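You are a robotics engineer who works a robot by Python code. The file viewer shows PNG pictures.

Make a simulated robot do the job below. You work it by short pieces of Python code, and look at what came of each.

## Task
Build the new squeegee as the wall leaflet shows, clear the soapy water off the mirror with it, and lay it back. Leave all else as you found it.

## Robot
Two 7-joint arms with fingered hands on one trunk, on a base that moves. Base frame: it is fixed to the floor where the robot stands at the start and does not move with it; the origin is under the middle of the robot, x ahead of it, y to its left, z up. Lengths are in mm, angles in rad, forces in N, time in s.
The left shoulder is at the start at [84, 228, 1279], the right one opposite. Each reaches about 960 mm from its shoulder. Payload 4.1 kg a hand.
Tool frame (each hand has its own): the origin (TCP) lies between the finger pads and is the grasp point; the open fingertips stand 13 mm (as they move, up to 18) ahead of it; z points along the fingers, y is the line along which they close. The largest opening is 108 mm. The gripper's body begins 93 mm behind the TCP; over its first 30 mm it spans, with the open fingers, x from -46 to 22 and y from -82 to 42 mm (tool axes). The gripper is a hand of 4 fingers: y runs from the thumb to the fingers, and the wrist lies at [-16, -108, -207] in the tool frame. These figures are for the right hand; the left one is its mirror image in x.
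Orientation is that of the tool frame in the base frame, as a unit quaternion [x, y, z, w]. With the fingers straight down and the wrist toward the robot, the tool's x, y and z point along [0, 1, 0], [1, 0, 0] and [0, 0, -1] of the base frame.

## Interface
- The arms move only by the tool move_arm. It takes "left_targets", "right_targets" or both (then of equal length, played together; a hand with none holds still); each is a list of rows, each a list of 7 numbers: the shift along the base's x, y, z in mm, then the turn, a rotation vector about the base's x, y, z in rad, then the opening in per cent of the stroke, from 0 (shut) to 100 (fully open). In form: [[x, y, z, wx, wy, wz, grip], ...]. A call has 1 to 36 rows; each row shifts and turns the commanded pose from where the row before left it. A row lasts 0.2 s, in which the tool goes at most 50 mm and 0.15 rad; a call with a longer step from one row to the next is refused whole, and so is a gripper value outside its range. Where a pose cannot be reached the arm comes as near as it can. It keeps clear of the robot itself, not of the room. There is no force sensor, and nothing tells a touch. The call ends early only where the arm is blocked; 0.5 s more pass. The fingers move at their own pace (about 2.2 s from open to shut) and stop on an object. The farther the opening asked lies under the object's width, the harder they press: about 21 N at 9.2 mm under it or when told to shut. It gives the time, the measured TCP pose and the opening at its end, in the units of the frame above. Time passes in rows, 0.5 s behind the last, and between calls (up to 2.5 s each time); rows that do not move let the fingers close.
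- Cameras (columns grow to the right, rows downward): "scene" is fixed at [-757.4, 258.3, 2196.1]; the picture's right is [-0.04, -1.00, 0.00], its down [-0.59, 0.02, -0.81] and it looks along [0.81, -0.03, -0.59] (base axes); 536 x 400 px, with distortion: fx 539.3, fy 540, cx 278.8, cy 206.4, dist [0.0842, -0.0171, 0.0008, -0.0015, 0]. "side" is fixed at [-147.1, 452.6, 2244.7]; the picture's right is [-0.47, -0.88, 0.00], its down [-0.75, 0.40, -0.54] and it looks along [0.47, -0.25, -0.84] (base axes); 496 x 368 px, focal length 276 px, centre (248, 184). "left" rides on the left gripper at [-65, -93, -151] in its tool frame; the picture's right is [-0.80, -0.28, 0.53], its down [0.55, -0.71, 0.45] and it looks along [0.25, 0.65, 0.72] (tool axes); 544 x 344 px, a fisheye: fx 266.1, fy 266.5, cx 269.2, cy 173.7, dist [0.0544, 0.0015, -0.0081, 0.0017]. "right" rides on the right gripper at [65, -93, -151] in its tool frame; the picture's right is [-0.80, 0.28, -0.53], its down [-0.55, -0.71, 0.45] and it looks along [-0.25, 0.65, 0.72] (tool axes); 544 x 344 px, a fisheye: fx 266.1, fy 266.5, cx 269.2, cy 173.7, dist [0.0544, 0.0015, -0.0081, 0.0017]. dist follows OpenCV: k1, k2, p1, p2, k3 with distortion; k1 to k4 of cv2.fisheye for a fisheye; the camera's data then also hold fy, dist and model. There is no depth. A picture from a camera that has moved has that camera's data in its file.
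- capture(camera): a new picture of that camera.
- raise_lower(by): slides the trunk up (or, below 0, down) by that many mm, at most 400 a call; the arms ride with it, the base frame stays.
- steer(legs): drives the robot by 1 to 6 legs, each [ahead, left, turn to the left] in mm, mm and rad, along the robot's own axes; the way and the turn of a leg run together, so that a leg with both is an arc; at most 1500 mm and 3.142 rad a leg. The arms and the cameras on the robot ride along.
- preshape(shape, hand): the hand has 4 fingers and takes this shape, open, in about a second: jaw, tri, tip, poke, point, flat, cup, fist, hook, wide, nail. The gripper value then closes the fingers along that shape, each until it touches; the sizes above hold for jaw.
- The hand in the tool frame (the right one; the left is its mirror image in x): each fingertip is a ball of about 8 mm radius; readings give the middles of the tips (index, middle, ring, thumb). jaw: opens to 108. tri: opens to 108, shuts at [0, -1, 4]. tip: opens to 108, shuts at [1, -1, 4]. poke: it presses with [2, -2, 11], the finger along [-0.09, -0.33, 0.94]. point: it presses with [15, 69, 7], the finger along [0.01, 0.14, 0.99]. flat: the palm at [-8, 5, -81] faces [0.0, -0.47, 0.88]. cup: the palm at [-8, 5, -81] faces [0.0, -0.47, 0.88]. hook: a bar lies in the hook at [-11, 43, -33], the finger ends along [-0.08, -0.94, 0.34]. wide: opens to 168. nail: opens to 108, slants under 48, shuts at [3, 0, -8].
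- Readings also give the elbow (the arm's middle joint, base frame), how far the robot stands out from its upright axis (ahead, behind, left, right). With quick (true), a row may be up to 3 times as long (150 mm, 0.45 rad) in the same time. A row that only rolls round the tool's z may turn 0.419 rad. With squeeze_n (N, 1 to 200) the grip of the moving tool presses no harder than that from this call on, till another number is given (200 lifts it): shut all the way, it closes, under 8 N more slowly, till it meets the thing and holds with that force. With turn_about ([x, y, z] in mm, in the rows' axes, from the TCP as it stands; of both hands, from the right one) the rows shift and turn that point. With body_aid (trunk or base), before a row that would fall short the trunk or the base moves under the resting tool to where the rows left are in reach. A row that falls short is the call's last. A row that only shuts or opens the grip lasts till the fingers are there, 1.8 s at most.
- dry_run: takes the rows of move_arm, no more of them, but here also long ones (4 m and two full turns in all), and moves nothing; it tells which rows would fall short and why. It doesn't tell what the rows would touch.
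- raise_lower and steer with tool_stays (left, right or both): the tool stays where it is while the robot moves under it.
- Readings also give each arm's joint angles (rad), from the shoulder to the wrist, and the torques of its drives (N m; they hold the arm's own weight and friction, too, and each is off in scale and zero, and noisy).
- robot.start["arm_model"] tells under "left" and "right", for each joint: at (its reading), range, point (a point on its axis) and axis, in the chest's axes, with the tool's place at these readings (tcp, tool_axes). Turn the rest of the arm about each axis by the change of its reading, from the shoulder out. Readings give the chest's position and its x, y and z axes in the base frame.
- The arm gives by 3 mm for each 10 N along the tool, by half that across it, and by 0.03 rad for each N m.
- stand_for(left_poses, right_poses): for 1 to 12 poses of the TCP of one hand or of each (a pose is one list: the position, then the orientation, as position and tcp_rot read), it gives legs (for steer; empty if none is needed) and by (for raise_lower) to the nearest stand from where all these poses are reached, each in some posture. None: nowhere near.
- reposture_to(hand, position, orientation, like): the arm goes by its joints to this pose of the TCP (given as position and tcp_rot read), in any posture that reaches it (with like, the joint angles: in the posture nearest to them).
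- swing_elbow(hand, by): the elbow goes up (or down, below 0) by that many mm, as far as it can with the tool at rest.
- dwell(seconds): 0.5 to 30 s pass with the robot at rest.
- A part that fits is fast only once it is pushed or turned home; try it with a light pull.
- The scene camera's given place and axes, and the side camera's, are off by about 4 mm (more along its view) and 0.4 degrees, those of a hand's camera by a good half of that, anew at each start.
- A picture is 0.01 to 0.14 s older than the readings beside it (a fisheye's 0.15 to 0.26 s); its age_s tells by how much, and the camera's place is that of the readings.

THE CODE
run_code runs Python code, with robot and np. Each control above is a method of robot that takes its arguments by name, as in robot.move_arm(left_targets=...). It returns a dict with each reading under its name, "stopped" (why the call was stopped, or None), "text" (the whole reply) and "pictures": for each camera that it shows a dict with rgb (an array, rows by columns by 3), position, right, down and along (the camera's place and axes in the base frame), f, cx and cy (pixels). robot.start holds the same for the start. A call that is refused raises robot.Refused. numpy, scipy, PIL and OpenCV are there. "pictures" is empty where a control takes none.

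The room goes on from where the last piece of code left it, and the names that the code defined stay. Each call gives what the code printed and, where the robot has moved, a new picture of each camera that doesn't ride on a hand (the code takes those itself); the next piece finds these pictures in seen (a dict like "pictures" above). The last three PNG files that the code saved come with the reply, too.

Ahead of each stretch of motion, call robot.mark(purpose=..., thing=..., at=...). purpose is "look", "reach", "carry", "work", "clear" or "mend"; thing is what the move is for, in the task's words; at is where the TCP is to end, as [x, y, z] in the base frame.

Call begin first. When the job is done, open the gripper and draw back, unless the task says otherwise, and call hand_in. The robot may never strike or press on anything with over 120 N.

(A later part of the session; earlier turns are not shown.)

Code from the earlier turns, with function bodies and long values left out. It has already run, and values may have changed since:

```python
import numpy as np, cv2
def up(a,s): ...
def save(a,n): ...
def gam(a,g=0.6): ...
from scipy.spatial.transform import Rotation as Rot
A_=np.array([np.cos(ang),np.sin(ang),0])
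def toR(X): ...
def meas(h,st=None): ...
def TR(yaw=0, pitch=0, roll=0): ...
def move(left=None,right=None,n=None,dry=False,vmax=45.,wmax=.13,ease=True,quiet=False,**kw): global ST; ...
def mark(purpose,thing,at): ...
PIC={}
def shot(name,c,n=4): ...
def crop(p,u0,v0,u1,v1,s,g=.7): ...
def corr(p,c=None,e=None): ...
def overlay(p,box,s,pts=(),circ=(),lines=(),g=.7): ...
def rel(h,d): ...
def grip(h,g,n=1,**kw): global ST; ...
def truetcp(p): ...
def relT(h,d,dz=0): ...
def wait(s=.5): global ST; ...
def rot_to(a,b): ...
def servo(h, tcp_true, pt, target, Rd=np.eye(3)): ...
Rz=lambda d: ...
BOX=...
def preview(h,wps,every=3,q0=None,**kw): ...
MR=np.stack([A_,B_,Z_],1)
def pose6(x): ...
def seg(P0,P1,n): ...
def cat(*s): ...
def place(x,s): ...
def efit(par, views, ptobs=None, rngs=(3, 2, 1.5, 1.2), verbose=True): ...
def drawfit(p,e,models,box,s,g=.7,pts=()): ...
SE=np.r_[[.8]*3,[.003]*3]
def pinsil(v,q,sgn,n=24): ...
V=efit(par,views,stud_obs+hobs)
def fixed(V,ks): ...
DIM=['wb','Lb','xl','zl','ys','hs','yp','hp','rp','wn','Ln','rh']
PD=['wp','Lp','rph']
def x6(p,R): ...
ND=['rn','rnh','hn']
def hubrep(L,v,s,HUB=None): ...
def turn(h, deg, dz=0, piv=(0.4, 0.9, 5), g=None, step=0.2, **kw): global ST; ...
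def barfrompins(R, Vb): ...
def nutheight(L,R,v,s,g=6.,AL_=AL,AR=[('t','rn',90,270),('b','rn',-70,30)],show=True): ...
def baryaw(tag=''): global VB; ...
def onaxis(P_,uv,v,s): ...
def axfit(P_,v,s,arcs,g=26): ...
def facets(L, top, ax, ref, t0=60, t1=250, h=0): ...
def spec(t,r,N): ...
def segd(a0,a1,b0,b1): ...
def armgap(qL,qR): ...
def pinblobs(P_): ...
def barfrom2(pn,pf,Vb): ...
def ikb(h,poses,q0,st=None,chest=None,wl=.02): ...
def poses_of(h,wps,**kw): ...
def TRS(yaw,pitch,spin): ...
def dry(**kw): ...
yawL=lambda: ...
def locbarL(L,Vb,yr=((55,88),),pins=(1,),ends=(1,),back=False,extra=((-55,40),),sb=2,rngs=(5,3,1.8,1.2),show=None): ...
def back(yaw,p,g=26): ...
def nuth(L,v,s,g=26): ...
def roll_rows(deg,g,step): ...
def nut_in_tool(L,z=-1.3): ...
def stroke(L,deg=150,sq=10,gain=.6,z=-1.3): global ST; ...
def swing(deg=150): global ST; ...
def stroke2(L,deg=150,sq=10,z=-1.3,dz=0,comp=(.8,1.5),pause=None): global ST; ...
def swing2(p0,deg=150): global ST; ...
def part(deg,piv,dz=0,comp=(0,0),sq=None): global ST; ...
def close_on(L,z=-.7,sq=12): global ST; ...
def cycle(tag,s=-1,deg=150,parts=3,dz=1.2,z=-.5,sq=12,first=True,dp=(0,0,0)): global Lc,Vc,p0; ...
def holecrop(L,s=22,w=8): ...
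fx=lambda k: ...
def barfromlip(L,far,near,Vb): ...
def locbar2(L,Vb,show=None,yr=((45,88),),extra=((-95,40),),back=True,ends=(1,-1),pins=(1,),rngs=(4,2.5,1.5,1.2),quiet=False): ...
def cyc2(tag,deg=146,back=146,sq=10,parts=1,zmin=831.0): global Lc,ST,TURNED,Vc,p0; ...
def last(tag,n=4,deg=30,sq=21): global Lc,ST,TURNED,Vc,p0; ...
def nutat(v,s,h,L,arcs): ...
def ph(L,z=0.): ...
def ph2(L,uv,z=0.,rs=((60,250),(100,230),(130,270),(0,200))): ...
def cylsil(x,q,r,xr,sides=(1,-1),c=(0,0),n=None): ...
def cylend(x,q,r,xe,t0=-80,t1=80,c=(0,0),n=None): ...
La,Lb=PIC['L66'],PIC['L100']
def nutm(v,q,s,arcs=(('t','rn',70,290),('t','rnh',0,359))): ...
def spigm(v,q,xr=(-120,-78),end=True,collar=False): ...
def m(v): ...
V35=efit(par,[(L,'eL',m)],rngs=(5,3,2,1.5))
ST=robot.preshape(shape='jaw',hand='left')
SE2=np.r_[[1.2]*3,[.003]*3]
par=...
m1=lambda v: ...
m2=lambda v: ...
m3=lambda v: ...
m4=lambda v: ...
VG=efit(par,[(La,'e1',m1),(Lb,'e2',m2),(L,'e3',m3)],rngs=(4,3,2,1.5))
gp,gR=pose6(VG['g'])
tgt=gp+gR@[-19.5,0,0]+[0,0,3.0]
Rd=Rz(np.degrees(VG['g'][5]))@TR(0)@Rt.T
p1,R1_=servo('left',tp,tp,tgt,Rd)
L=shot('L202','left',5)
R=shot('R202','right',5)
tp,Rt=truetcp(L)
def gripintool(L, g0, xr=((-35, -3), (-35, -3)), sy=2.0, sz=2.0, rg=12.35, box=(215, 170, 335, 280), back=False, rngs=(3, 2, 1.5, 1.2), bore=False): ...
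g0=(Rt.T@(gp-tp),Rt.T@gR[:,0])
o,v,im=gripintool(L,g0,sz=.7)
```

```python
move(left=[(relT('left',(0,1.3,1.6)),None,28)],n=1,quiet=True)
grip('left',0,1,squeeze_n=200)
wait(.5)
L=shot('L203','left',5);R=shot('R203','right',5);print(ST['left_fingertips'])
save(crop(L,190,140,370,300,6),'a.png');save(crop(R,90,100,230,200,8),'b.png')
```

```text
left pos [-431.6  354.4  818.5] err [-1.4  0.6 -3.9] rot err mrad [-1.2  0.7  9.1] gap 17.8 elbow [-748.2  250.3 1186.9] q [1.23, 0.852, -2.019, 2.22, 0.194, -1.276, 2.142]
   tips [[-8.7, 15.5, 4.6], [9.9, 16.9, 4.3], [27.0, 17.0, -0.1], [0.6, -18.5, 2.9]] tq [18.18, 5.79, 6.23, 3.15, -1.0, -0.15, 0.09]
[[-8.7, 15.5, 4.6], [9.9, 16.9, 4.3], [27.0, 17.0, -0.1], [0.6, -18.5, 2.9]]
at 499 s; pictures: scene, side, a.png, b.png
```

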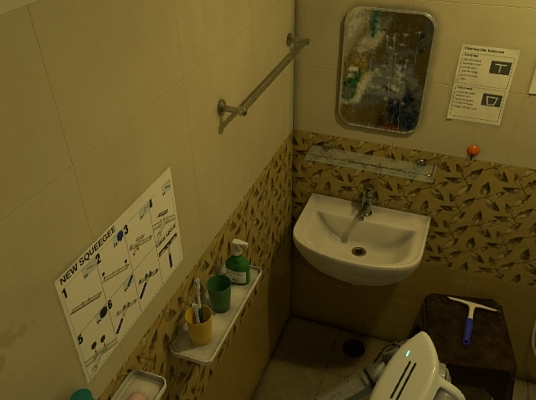

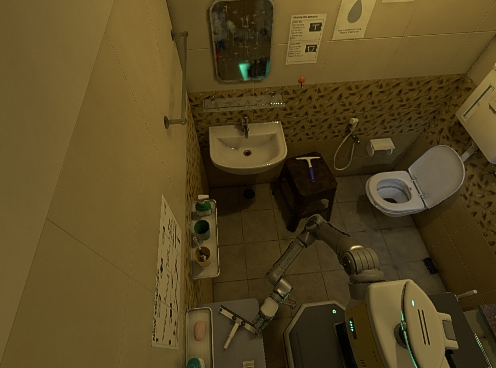

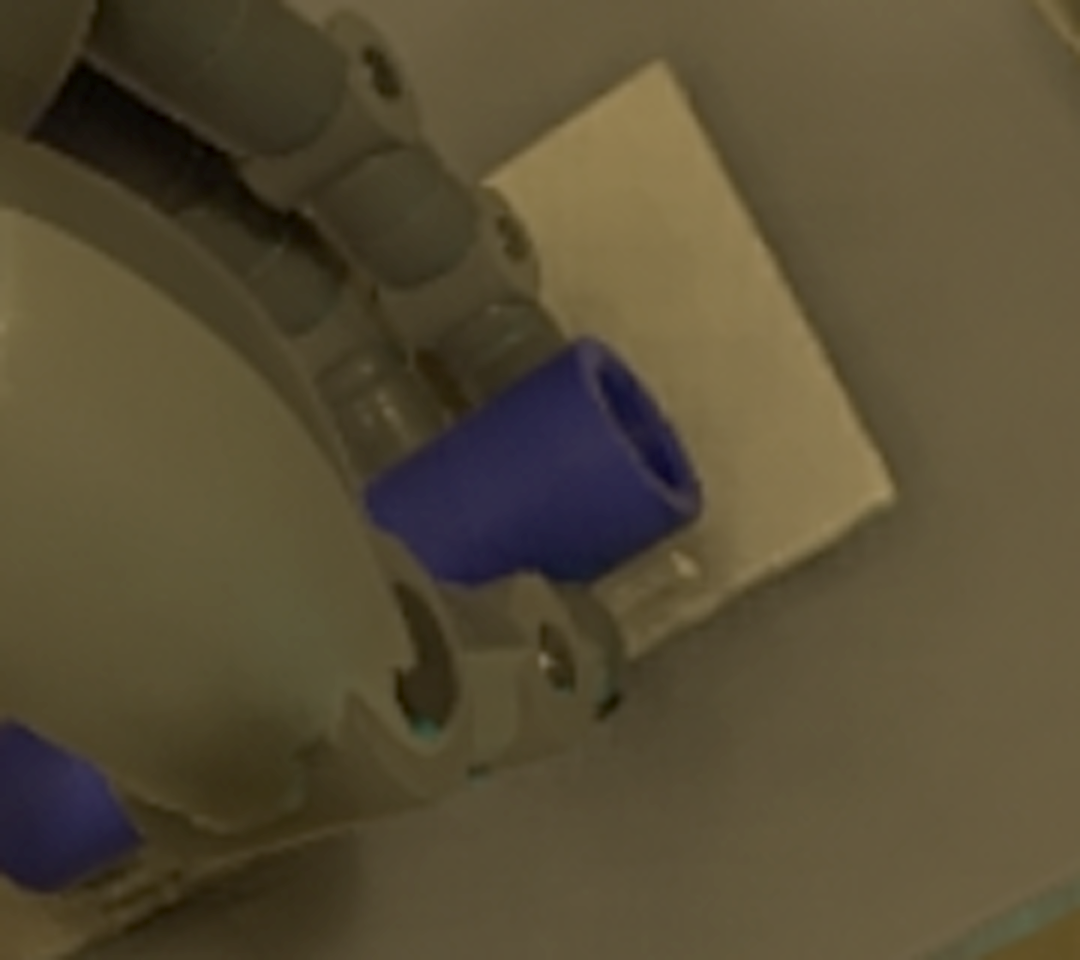

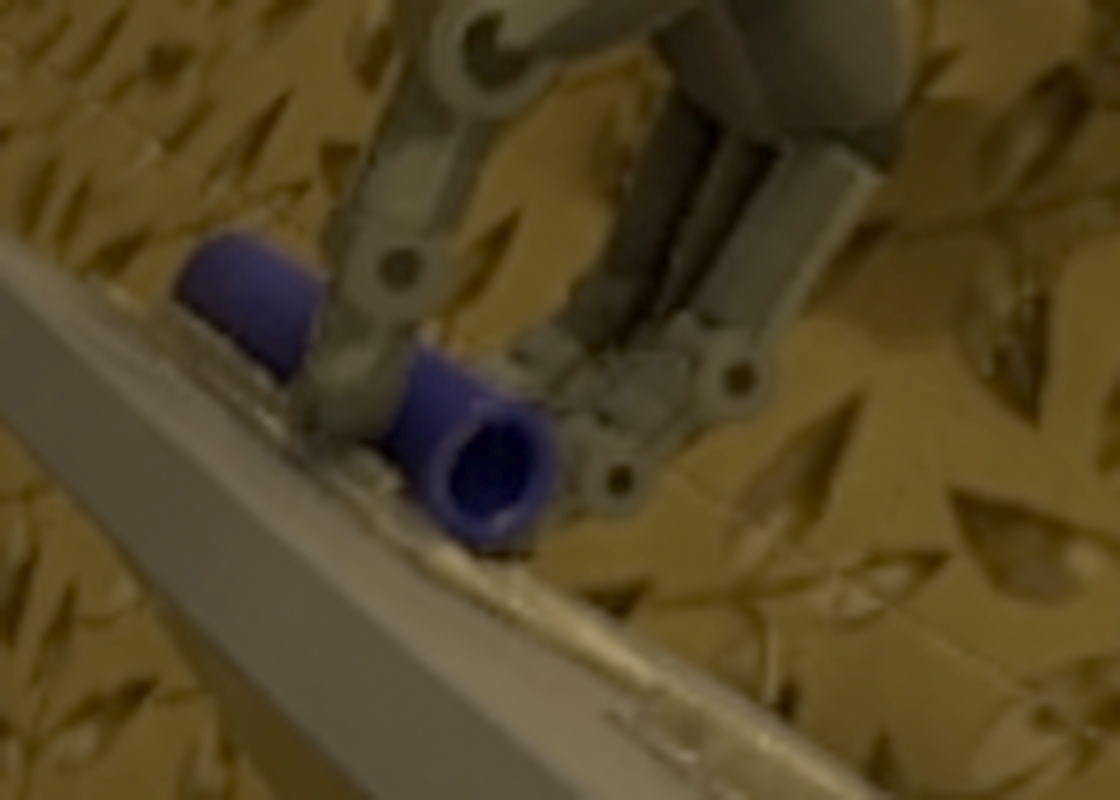

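```python
def blue(p):
    q={k:v for k,v in p.items() if k not in('spl','_spl')};a=p['rgb'].astype(np.float32)
    b=np.clip(128+2.5*(a[...,2]-.62*a[...,0]-.1*a[...,1]),0,255);q['rgb']=np.repeat(b[...,None],3,2).astype(np.uint8);return q
save(crop(blue(L),190,140,370,300,5,1),'a.png');save(crop(blue(R),90,100,230,200,6,1),'b.png')
```

```text
at 499 s; pictures: a.png, b.png
```

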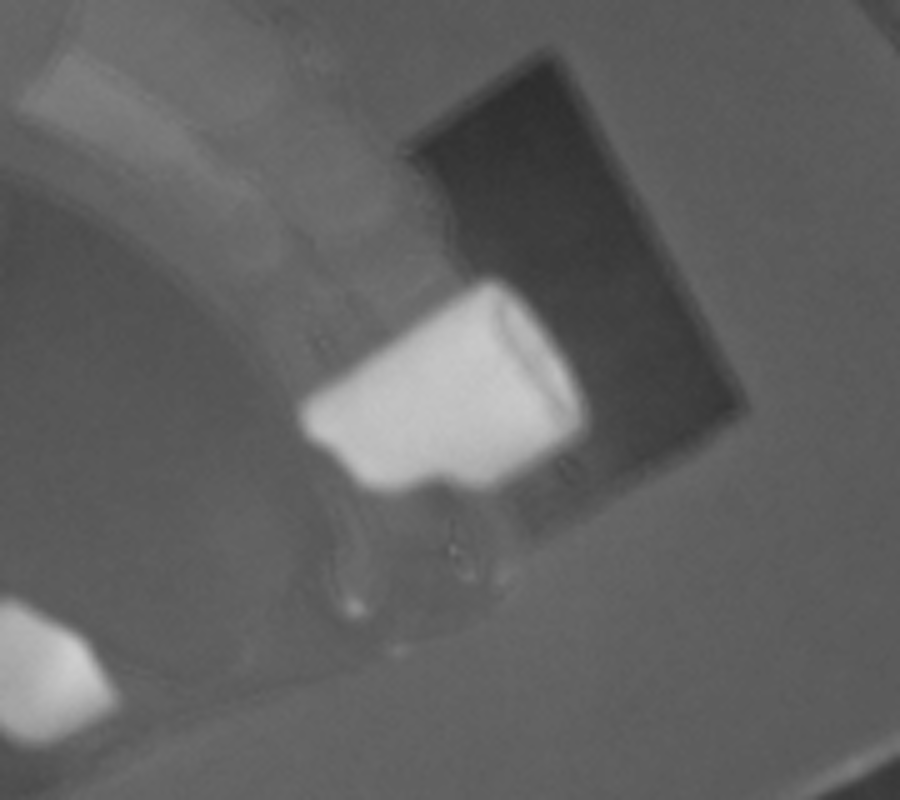

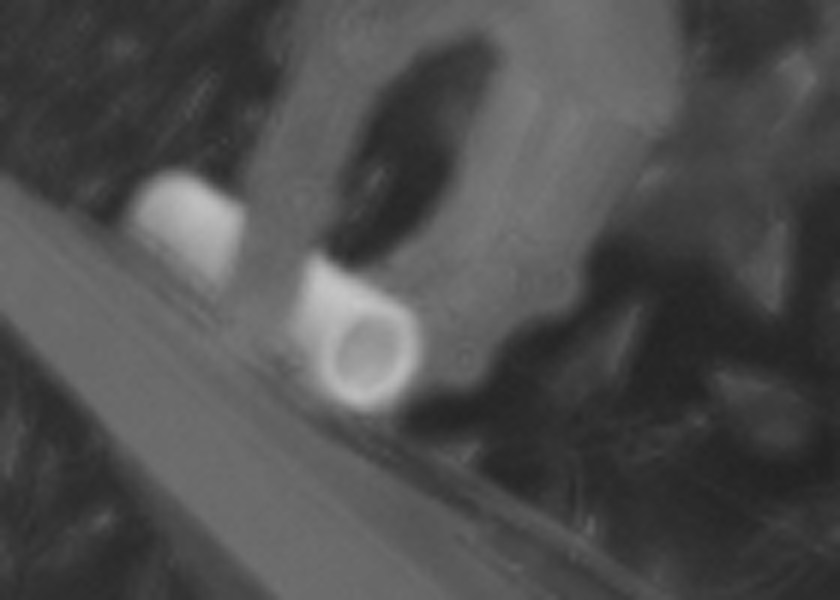

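```python
def rprof(v,x): return v['rg']+v['tp']*x/100.
def gsil(v,k,q,xr,side):
    p,R=pose6(v[k]);d=R.T@(q['position']-p);th=np.arctan2(d[2],d[1]);xs=np.linspace(xr[0],xr[1],int(abs(xr[1]-xr[0])/2.5)+2);r=rprof(v,xs)
    a=th+side*np.arccos(r/np.hypot(d[1],d[2]));return place(v[k],(np.stack([xs,r*np.cos(a),r*np.sin(a)],1),np.tile([1.,0,0],(len(xs),1))))
def gm_(k,pic,en,s1=(),s2=(),front=((110,250),),rear=()):
    def m(v):
        q=corr(pic,None,v[en] if en else None)
        S=[gsil(v,k,q,x,1) for x in s1]+[gsil(v,k,q,x,-1) for x in s2]+[cylend(v[k],q,v['rg']-.3,0,*t) for t in front]+[cylend(v[k],q,v['re'],-v['lg'],*t) for t in rear]
        return cat(*S)
    return m
B={k:blue(PIC[k]) for k in ['L66','L100','L201','R201','L202','R202','L203','R203']}
par=dict(e1=(La['e'],SE),e2=(Lb['e'],SE),e3=(np.zeros(6),SE2),e4=(np.zeros(6),SE2),e5=(np.zeros(6),SE2),g=(VG['g'],np.r_[3,3,2,1e-4,.003,.05]),rg=(12.3,1),tp=(0.,1),lg=(106.,4),re=(10.,2))
views=[(B['L66'],'e1',gm_('g',B['L66'],'e1',[(-90,-3)],[(-90,-3)],rear=[(-60,60)])),
(B['L100'],'e2',gm_('g',B['L100'],'e2',[(-75,-3)],[(-75,-3)],front=[(-70,70)])),
(B['L201'],'e3',gm_('g',B['L201'],'e3',[(-52,-3)],[(-52,-3)])),
(B['R201'],'e4',gm_('g',B['R201'],'e4',[(-95,-3)],[(-95,-3)],rear=[(-60,60)])),
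(B['L202'],'e5',gm_('g',B['L202'],'e5',[(-35,-3)],[(-35,-3)]))]
VG=efit(par,views,rngs=(3,2,1.5))
bx=[(165,230,335,340),(225,175,400,344),(220,160,380,320),(90,80,230,200),(190,140,370,300)]
save(drawfit(PIC['L66'],VG['e1'],[views[0][2](VG)[0]],bx[0],7),'a.png');save(drawfit(PIC['R201'],VG['e4'],[views[3][2](VG)[0]],(100,120,170,180),14),'b.png');save(drawfit(PIC['L202'],VG['e5'],[views[4][2](VG)[0]],bx[4],6),'c.png')
```

```text
rms px 0.34 n [(95, 95), (72, 72), (54, 54), (99, 99), (40, 40)]
  e1 [ 0.98  0.59 -0.19 -0.    0.16  0.07] +- [0.54 0.54 0.64 0.17 0.18 0.14]
  e2 [ 0.27  0.59 -0.58  0.08 -0.09 -0.04] +- [0.67 0.54 0.62 0.17 0.19 0.14]
  e3 [-0.76  0.53  0.67  0.01  0.02  0.  ] +- [0.55 0.68 0.95 0.17 0.17 0.15]
  e4 [ 0.63 -2.04  0.46 -0.    0.14 -0.04] +- [0.92 1.74 0.93 0.18 0.17 0.17]
  e5 [-1.16  1.44 -3.07  0.   -0.02  0.01] +- [0.52 0.84 1.1  0.17 0.17 0.16]
  g [-411.31  353.58  817.81    0.     -0.06    0.31] +- [0.57 0.57 0.9  0.01 0.15 0.14]
  rg [11.63] +- [0.08]
  tp [0.16] +- [0.11]
  lg [105.25] +- [1.15]
  re [10.78] +- [0.57]
at 499 s; pictures: a.png, b.png, c.png
```

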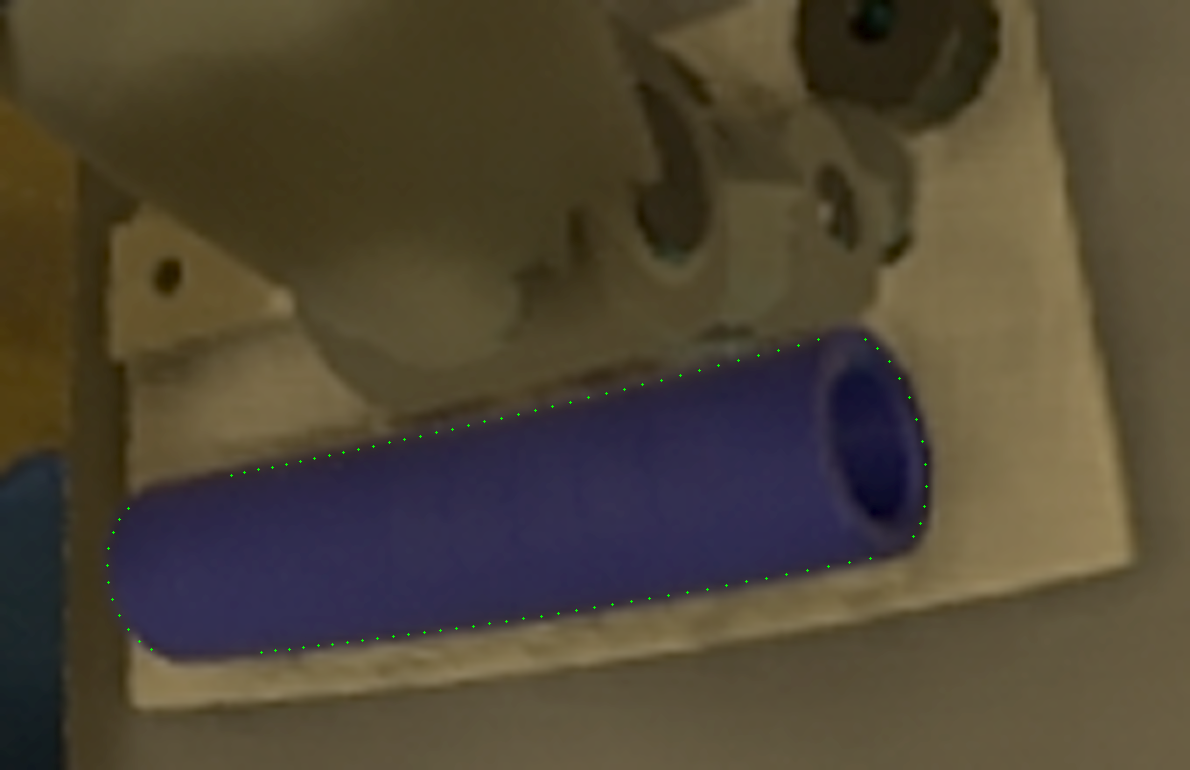

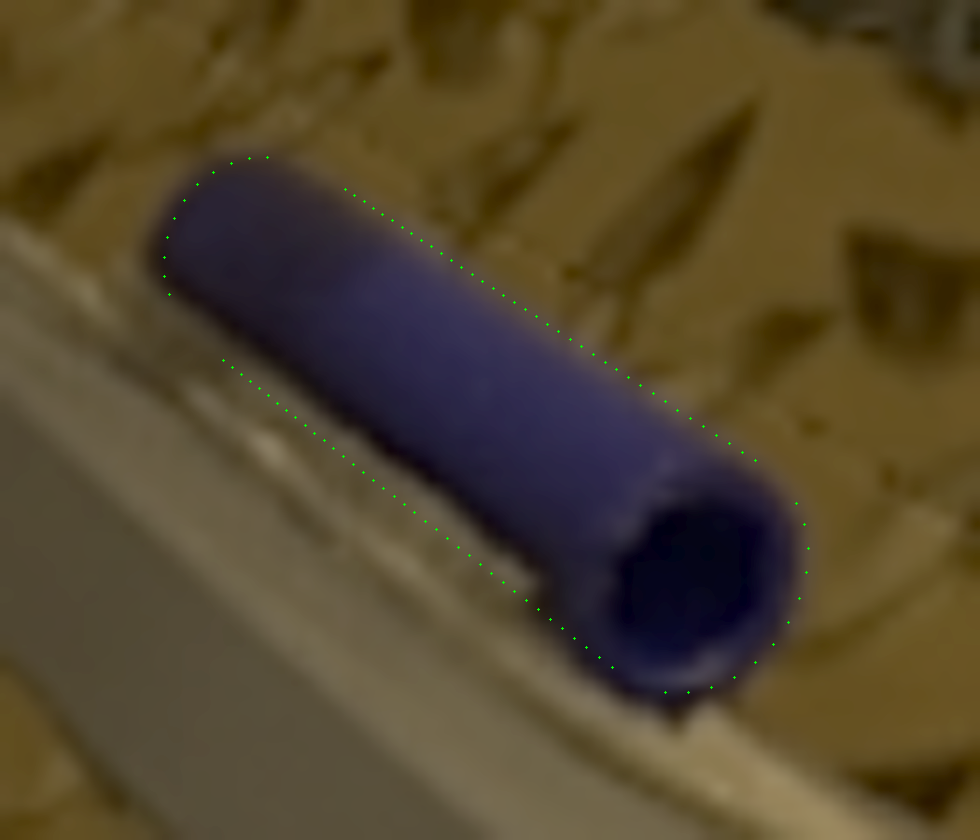

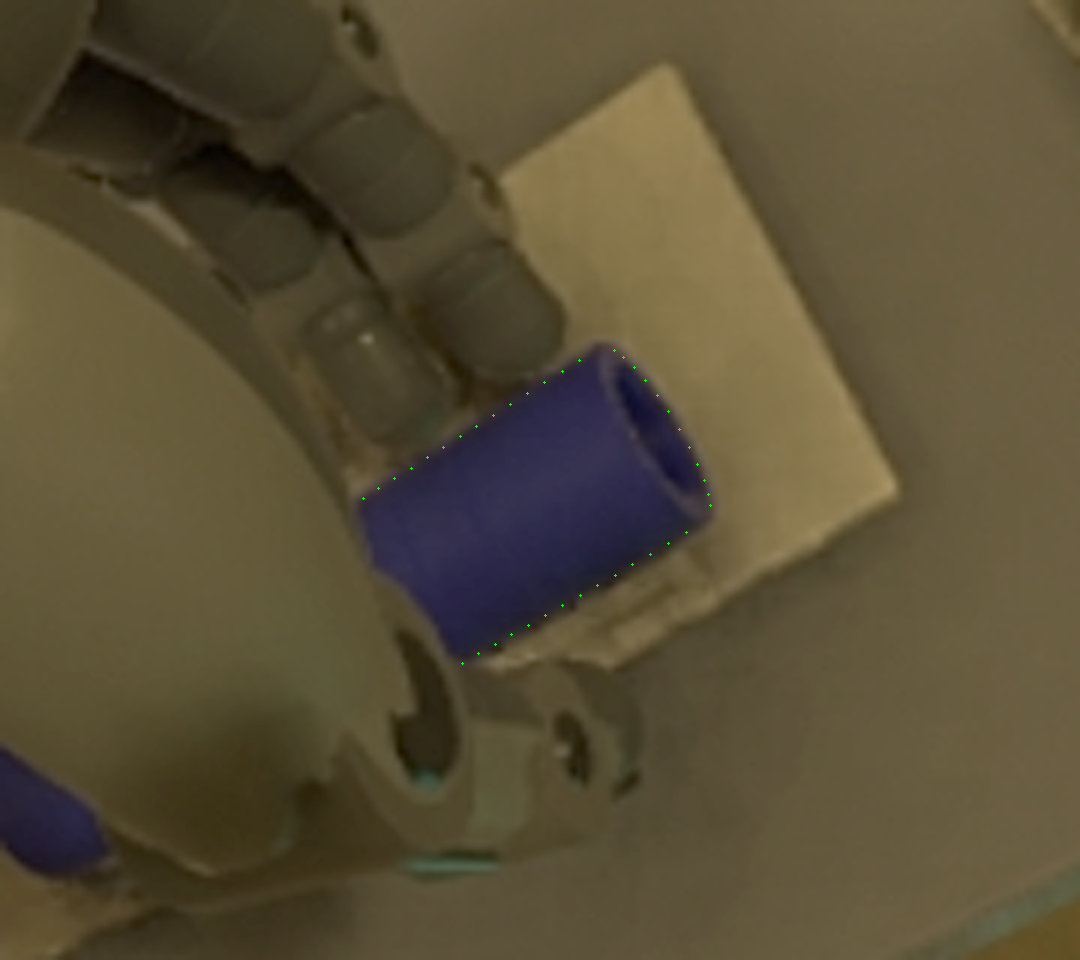

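```python
def upside(v,k,q):
    return 1 if gsil(v,k,q,(-10,-3),1)[0][0,2]>gsil(v,k,q,(-10,-3),-1)[0][0,2] else -1
print(upside(VG,'g',corr(B['R201'])),upside(VG,'g',corr(B['L203'])))
views[3]=(B['R201'],'e4',gm_('g',B['R201'],'e4',[],[(-95,-3)],rear=[(-80,20)]))
g2=VG['g']+[0,0,1.5,0,0,0]
par.update(e6=(np.r_[0,0,0,0,0,0.],np.r_[[1.]*3,[.003]*3]),h=(g2,np.r_[2,2,3,1e-4,.05,.05]),e7=(np.zeros(6),SE2))
views=views[:5]+[(B['L203'],'e6',gm_('h',B['L203'],'e6',[(-13,-2),(-98,-86)],[(-33,-2)],rear=[(-30,30)])),(B['R203'],'e4',gm_('h',B['R203'],'e4',[],[(-36,-3),(-98,-76)],front=[(95,265)],rear=[(-80,20)]))]
save(drawfit(PIC['L203'],np.zeros(6),[views[5][2]({**VG,'h':g2,'e6':np.zeros(6)})[0]],(170,170,340,300),7),'a.png')
save(drawfit(PIC['R203'],VG['e4'],[views[6][2]({**VG,'h':g2})[0]],(100,120,170,180),14),'b.png')
```

```text
-1 -1
at 499 s; pictures: a.png, b.png
```

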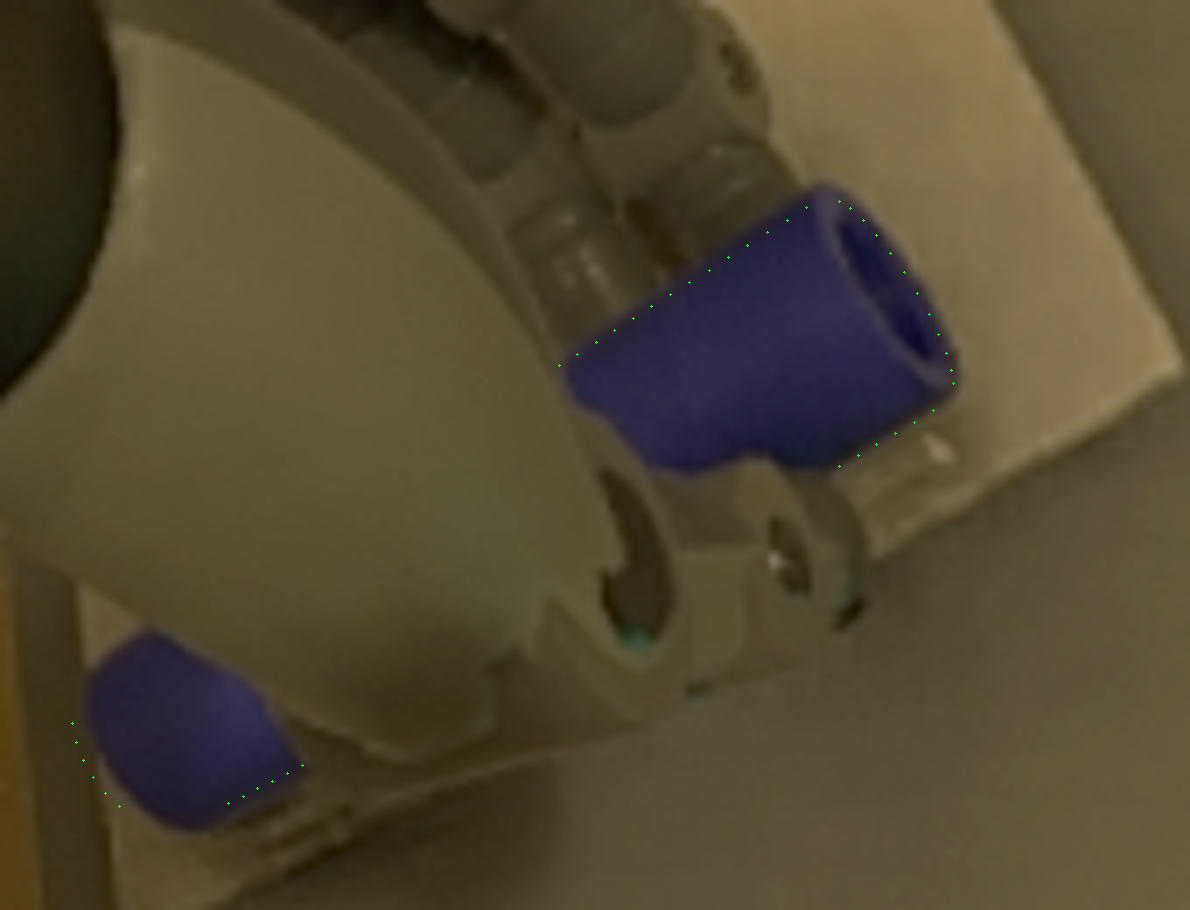

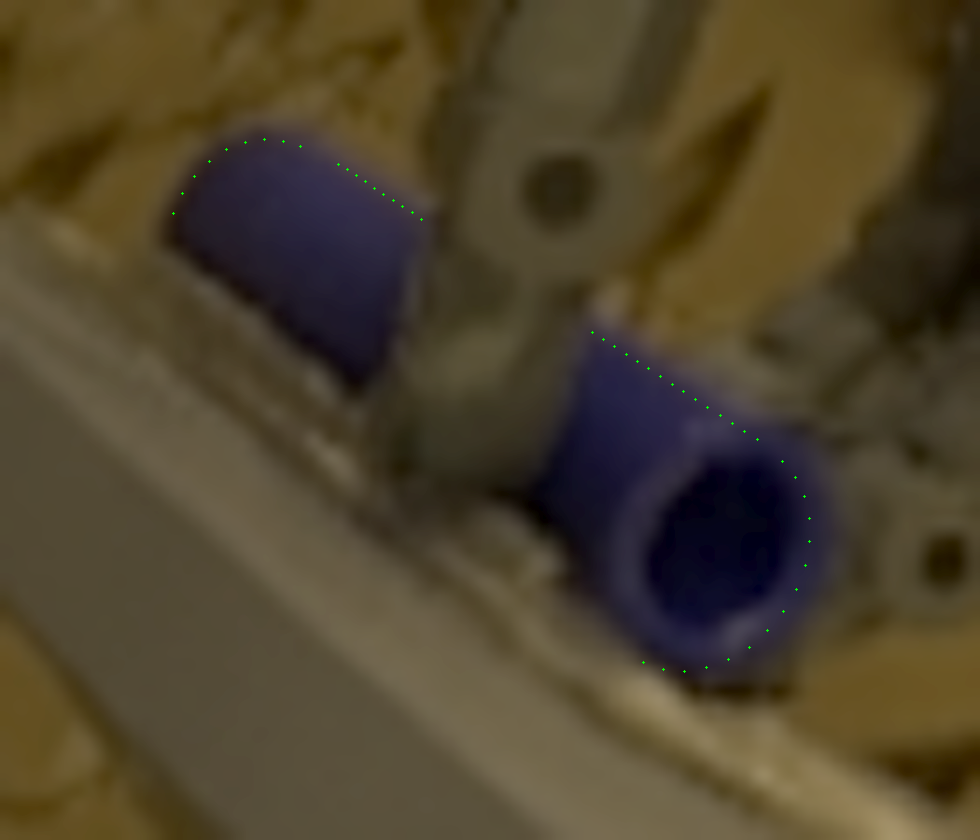

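```python
par.pop('e7');par['g']=(np.array([-411.5,353.7,816.8,0,0,.005]),np.r_[3,3,2,1e-4,.003,.05])
VH=efit(par,views,rngs=(3,2,1.5,1.5))
L=PIC['L203'];L['e']=VH['e6'];tp,Rt=truetcp(L);hp,hR=pose6(VH['h'])
GT=(Rt.T@(hp-tp),Rt.T@hR[:,0]);print('in tool',GT[0].round(2).tolist(),GT[1].round(4).tolist())
save(drawfit(PIC['L203'],VH['e6'],[views[5][2](VH)[0]],(170,170,340,300),7),'a.png')
save(drawfit(PIC['R203'],VH['e4'],[views[6][2](VH)[0]],(100,120,170,180),14),'b.png')
```

```text
rms px 0.32 n [(95, 95), (72, 72), (54, 54), (59, 59), (40, 40), (44, 44), (49, 49)]
  e1 [ 1.42  0.78 -0.84  0.02  0.01  0.03] +- [0.64 0.51 0.79 0.17 0.19 0.13]
  e2 [-0.37  0.19 -0.22  0.06 -0.08 -0.1 ] +- [0.6  0.52 0.7  0.18 0.18 0.13]
  e3 [-0.46 -0.21  1.51 -0.    0.02 -0.01] +- [0.55 0.64 1.12 0.17 0.17 0.15]
  e4 [-1.52 -0.29 -0.46 -0.    0.01 -0.09] +- [1.03 1.14 0.91 0.17 0.14 0.17]
  e5 [-0.7   0.48 -2.6  -0.   -0.01 -0.  ] +- [0.52 0.73 1.07 0.17 0.17 0.16]
  g [-411.58  354.04  815.9    -0.     -0.01    0.29] +- [0.54 0.59 0.91 0.01 0.14 0.14]
  rg [11.86] +- [0.08]
  tp [0.31] +- [0.11]
  lg [104.8] +- [0.85]
  re [11.12] +- [0.37]
  e6 [ 0.93 -0.04  2.17 -0.01  0.08  0.08] +- [0.75 0.92 0.87 0.17 0.19 0.19]
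  h [-410.39  355.78  820.09    0.     -0.7     1.8 ] +- [0.99 0.9  0.9  0.01 0.21 0.27]
in tool [-19.11, 1.09, 0.21] [-0.9996, 0.0277, -0.0092]
at 499 s; pictures: a.png, b.png
```

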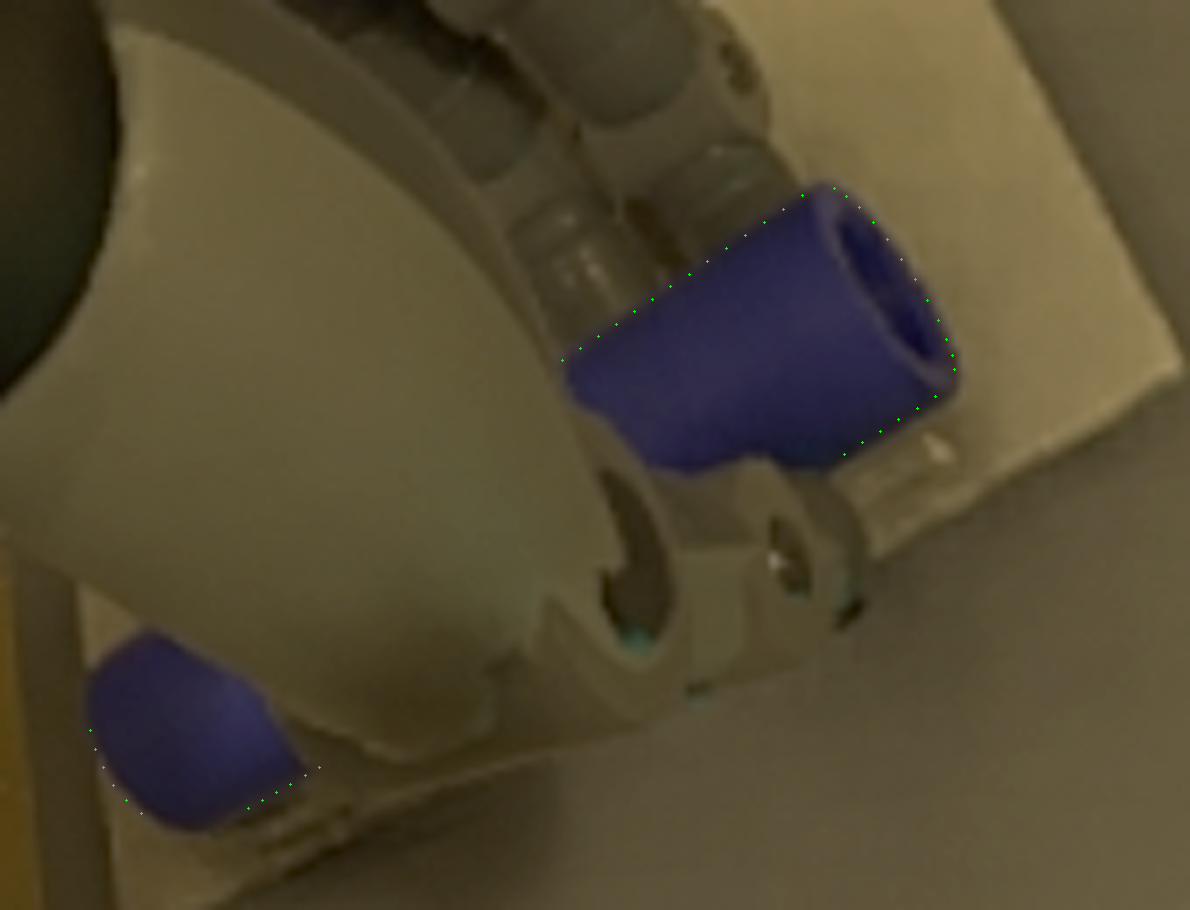

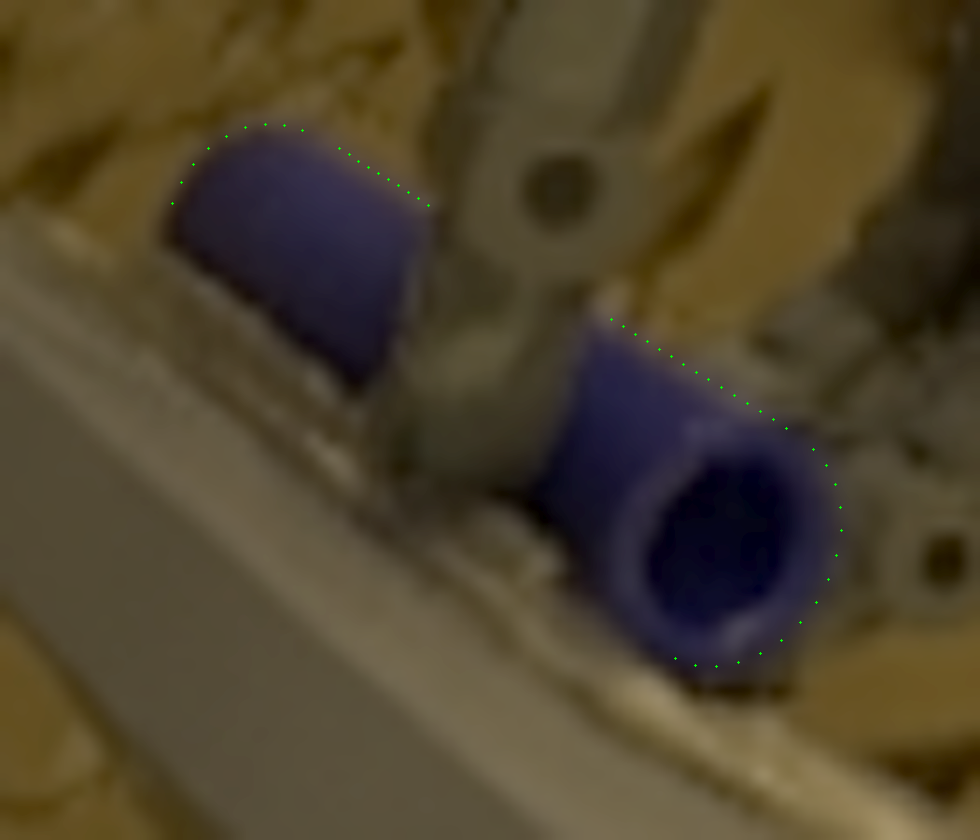

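```python
GT=(np.array([-19.5,.4,-.9]),GT[1])
def spig(v,x,dz=0):
    p,R=pose6(v['bar']);return p+R@[x,v['ysp'],v['zs']]+[0,0,dz],R[:,0]
sp,sax=spig(V35,V35['xs']-9,3.)
Rd=rot_to(Rz(-35.9)@Rt@GT[1],sax)@Rz(-35.9)
pm,Rm_=meas('left');tpm=pm+[0,0,.5]
pI,RI=servo('left',tpm,tpm+Rt@GT[0],sp,Rd);print(toR(pI),toR(sp))
wps=[(rel('left',(0,0,24)),None,0),(pI-18*sax+[0,0,24],RI,0),(pI,RI,0)]
o=preview('left',wps,every=2);print(dry(left=wps));print(BOX)
```

```text
[-280.6  479.1  819.4] [-266.   468.6  816.6]
0 [1.27, 0.87, -2.01, 2.26, 0.23, -1.28, 2.12] err 0.000 [-748.  252. 1204.] [(92, 'palm', 'table'), (128, 'flange', 'table'), (145, 'palm', 'tap')]
2 [1.35, 0.8, -1.99, 2.12, 0.29, -1.07, 1.96] err 0.000 [-719.  272. 1221.] [(99, 'palm', 'table'), (100, 'palm', 'soapshelf'), (115, 'flange', 'soapshelf')]
4 [1.42, 0.7, -2.0, 1.9, 0.36, -0.79, 1.76] err 0.000 [-676.  293. 1233.] [(61, 'flange', 'soapshelf'), (64, 'palm', 'soapshelf'), (78, 'wrist', 'soapshelf')]
6 [1.46, 0.57, -2.02, 1.7, 0.44, -0.57, 1.6] err 0.000 [-629.  308. 1231.] [(31, 'flange', 'soapshelf'), (31, 'wrist', 'soapshelf'), (48, 'wrist', 'bottle')]
7 [1.43, 0.55, -2.01, 1.68, 0.42, -0.59, 1.61] err 0.001 [-623.  308. 1217.] [(37, 'wrist', 'soapshelf'), (43, 'flange', 'soapshelf'), (57, 'wrist', 'bottle')]
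every row is in reach
{'table': ([-560, 290, 765], [-62, 590, 800]), 'lwall': ([-2000, 587, 0], [1200, 900, 2500]), 'fwall': ([1120, -1300, 0], [1400, 900, 2500]), 'soapshelf': ([-378, 488, 1035], [-125, 590, 1072]), 'bottle': ([-365, 505, 1060], [-290, 570, 1262]), 'cupshelf': ([18, 458, 940], [420, 590, 978]), 'cups': ([60, 485, 970], [400, 575, 1170]), 'tap': ([-760, 503, 1015], [-503, 590, 1070]), 'rail': ([430, 495, 1505], [1045, 590, 1540]), 'glass': ([1005, -5, 1038], [1125, 500, 1075]), 'basin': ([730, -10, 640], [1125, 500, 830]), 'stool': ([590, -480, 0], [1060, 10, 470]), 'mirror': ([1095, 90, 1175], [1125, 412, 1645])}
at 499 s; pictures: scene, side
```

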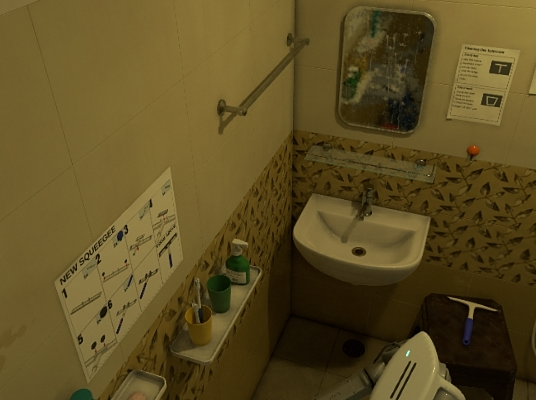

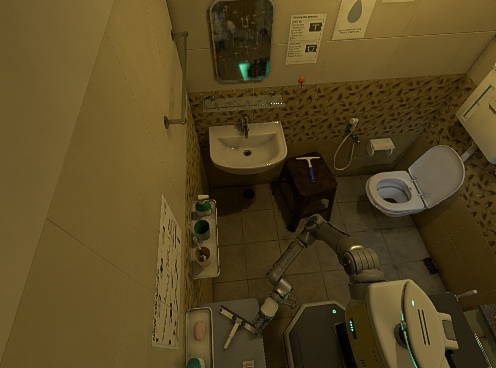

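```python
mark('carry','the blue grip onto the neck of the new squeegee',pI)
wps=[(rel('left',(0,0,24)),None,0),(pI-12*sax+[0,0,20],RI,0),(pI,RI,0)]
move(left=wps,vmax=30)
wait(.5)
L=shot('L204','left',8);R=shot('R204','right',4)
save(up(gam(L['rgb'],.7),2),'a.png');save(up(gam(R['rgb'],.7),2),'b.png');save(crop(L,240,150,380,260,8),'c.png')
```

```text
rows 10 clock 502.6
left pos [-278.7  477.4  815.9] err [ 1.9 -1.7 -3.5] rot err mrad [-3.1 -6.3 16.2] gap 18.2 elbow [-623.6  308.9 1214.9] q [1.417, 0.548, -2.011, 1.688, 0.396, -0.607, 1.639]
   tips [[-8.0, 15.5, 4.0], [9.9, 16.9, 4.3], [27.9, 17.2, 0.2], [0.6, -18.5, 2.9]] tq [23.0, 6.07, 8.06, -0.64, -0.61, 0.09, 0.06]
at 503 s; pictures: scene, side, a.png, b.png, c.png
```

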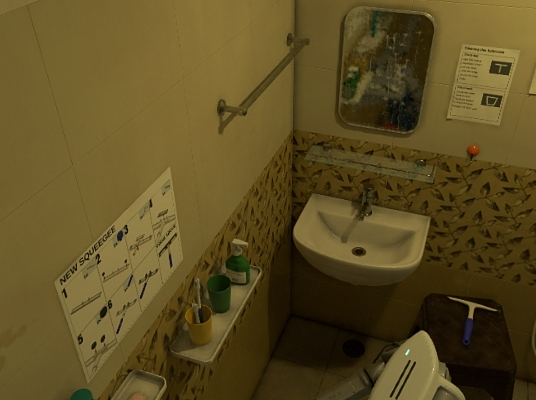

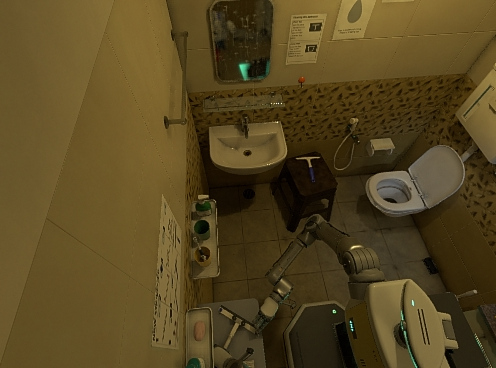

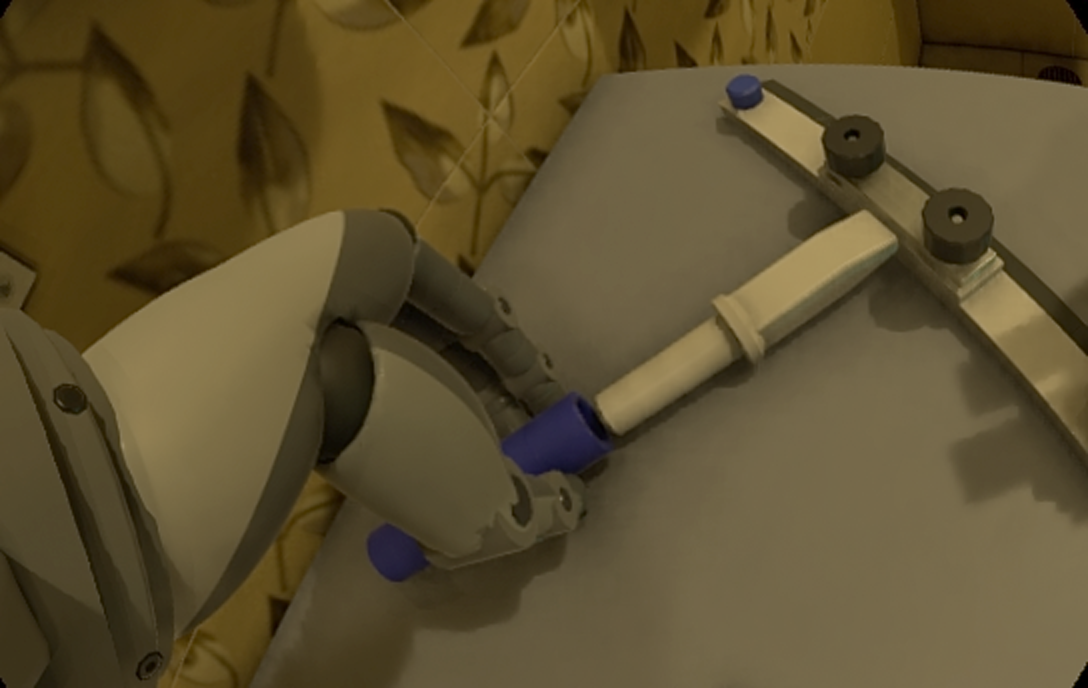

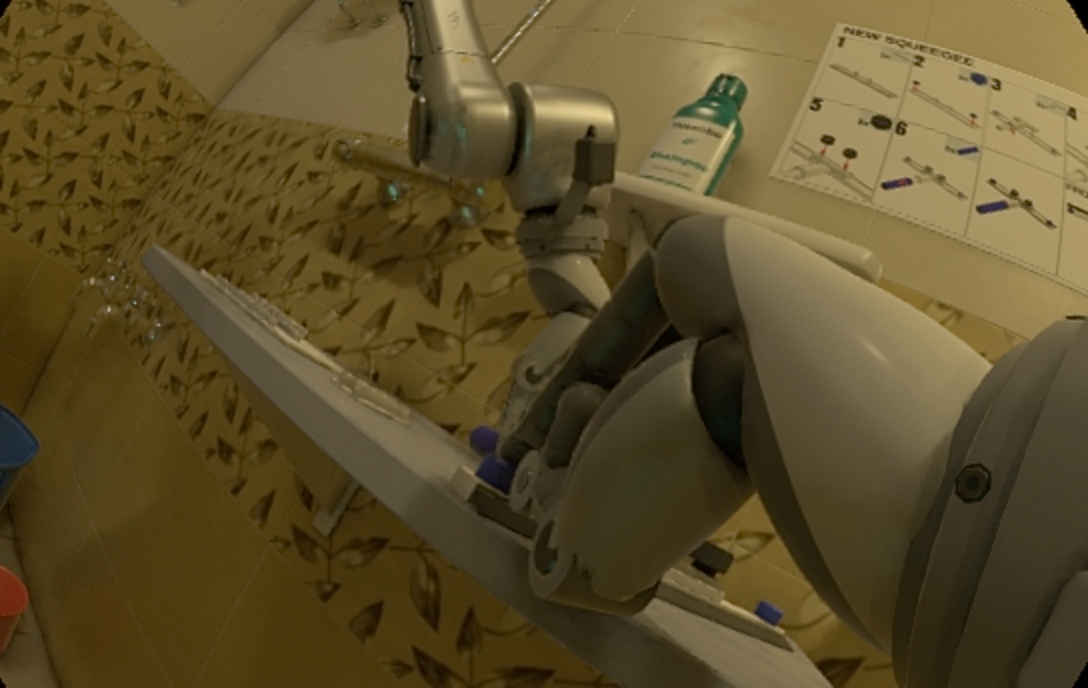

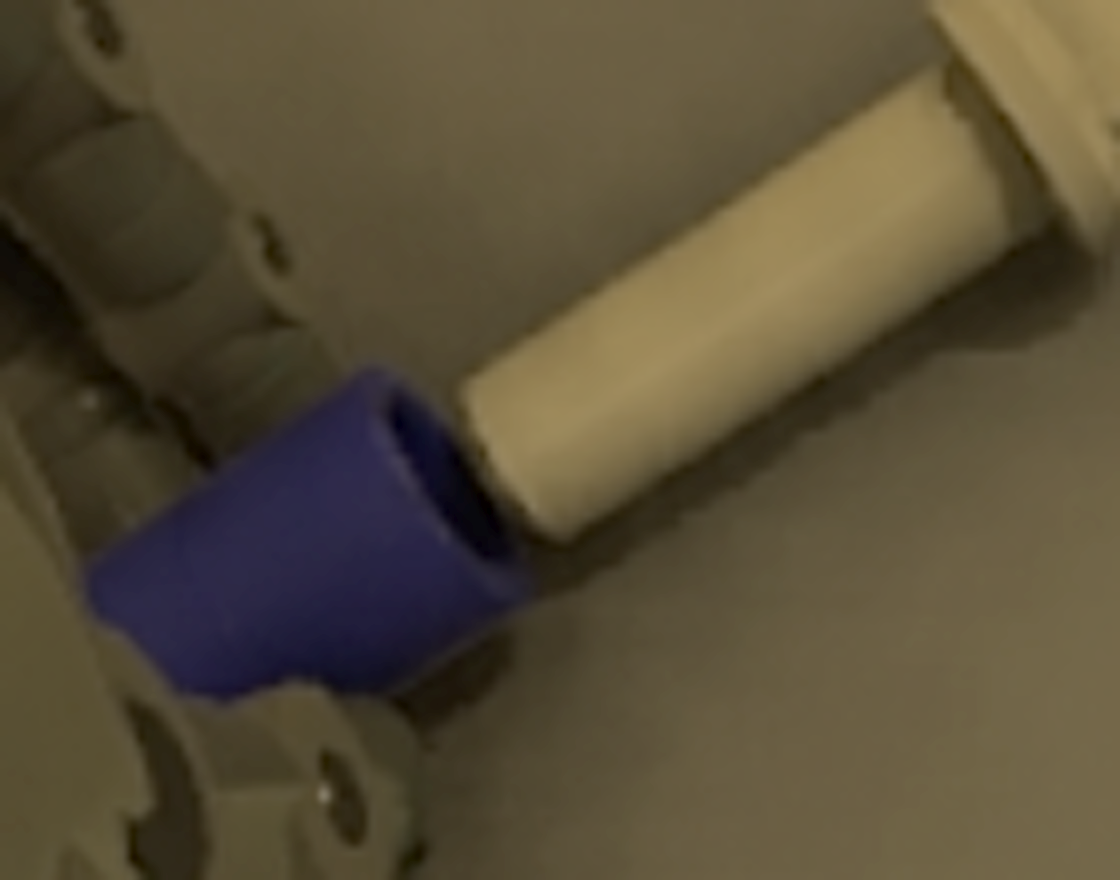

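```python
L=PIC['L204'];B['L204']=blue(L);L1_=PIC['L201'];Lw=PIC['Lw4']
def sqm(pic,en,bk='bar',edges=(),nuts=(),pins=(),xr=(-120,-78),end=True):
    def m(v):
        q=corr(pic,None,v[en]);w={**v,'bar':v[bk]}
        S=[place(w['bar'],seg(a,b,int(np.linalg.norm(np.subtract(a,b))/4)+2)) for a,b in edges]+[nutm(w,q,s,(('t','rn',t0,t1),('t','rnh',0,359))) for s,t0,t1 in nuts]+[pinsil(w,q,s) for s in pins]
        if xr is not None: S.append(spigm(w,q,xr,end))
        return cat(*S)
    return m
xl,zl=V['xl'],V['zl']
mL=sqm(L,'eL',edges=[((-10.05,45,0),(-10.05,105,0)),((-10.05,-42,0),(-10.05,-70,0)),((10.05,-42,0),(10.05,-66,0)),((xl,-42,-zl),(xl,-66,-zl)),((xl,70,-zl),(xl,105,-zl))],nuts=[(1,90,270),(-1,90,270)],pins=(1,))
m1_=sqm(L1_,'e1',edges=[((-10.05,45,0),(-10.05,85,0)),((-10.05,-42,0),(-10.05,-90,0))],nuts=[(1,90,270),(-1,90,270)])
mw=sqm(Lw,'ew','barw',edges=[((xl,105,-zl),(xl,-38,-zl)),((-10.05,-45,0),(-10.05,-70,0))],nuts=[(1,90,250),(-1,70,290)])
tp,Rt=truetcp(L);h0=x6(tp+Rt@GT[0],rot_to(A_,Rt@GT[1])@MR)
sb=np.r_[3,3,.05,.002,.004,.04]
par=dict(eL=(np.zeros(6),SE2),e1=(L1_['e'],SE2),ew=(np.zeros(6),SE2),bar=(V35['bar'],sb),barw=(V35['bar'],sb),hnut=(24.,.5),rs=(8.,.5),ysp=(0.,.3),zs=(5.,1.5),xs=(-124.,3),**fixed(V,DIM+PD+ND))
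V36=efit(par,[(L,'eL',mL),(L1_,'e1',m1_),(Lw,'ew',mw)],rngs=(4,3,2,1.5),verbose=False);L['e']=V36['eL']
def pv(v,ks):
    for k in ks:
        a=np.atleast_1d(v[k]).copy()
        if a.size==6:
            if k[0]=='e': a=np.r_[toR(a[:3]),toR(a[3:])]
            a[3:]=np.degrees(a[3:])
        print(k,a.round(2).tolist(),end='; ')
    print()
pv(V36,['eL','e1','ew','bar','barw','hnut','rs','ysp','zs','xs'])
save(drawfit(L,V36['eL'],[mL(V36)[0]],(270,25,544,245),5),'a.png');save(drawfit(L1_,V36['e1'],[m1_(V36)[0]],(390,0,544,150),7),'b.png')
```

```text
eL [0.05, -1.1, 0.82, -0.17, -0.08, 0.14]; e1 [-1.32, 2.01, -0.21, 0.16, -0.1, -0.1]; ew [-0.01, -0.01, 0.85, 0.14, 0.02, -0.0]; bar [-154.52, 393.82, 808.3, 0.18, 0.19, -34.24]; barw [-155.28, 393.51, 808.3, 0.14, 0.04, -34.11]; hnut [23.53]; rs [7.96]; ysp [0.16]; zs [4.53]; xs [-125.11];
at 503 s; pictures: a.png, b.png
```

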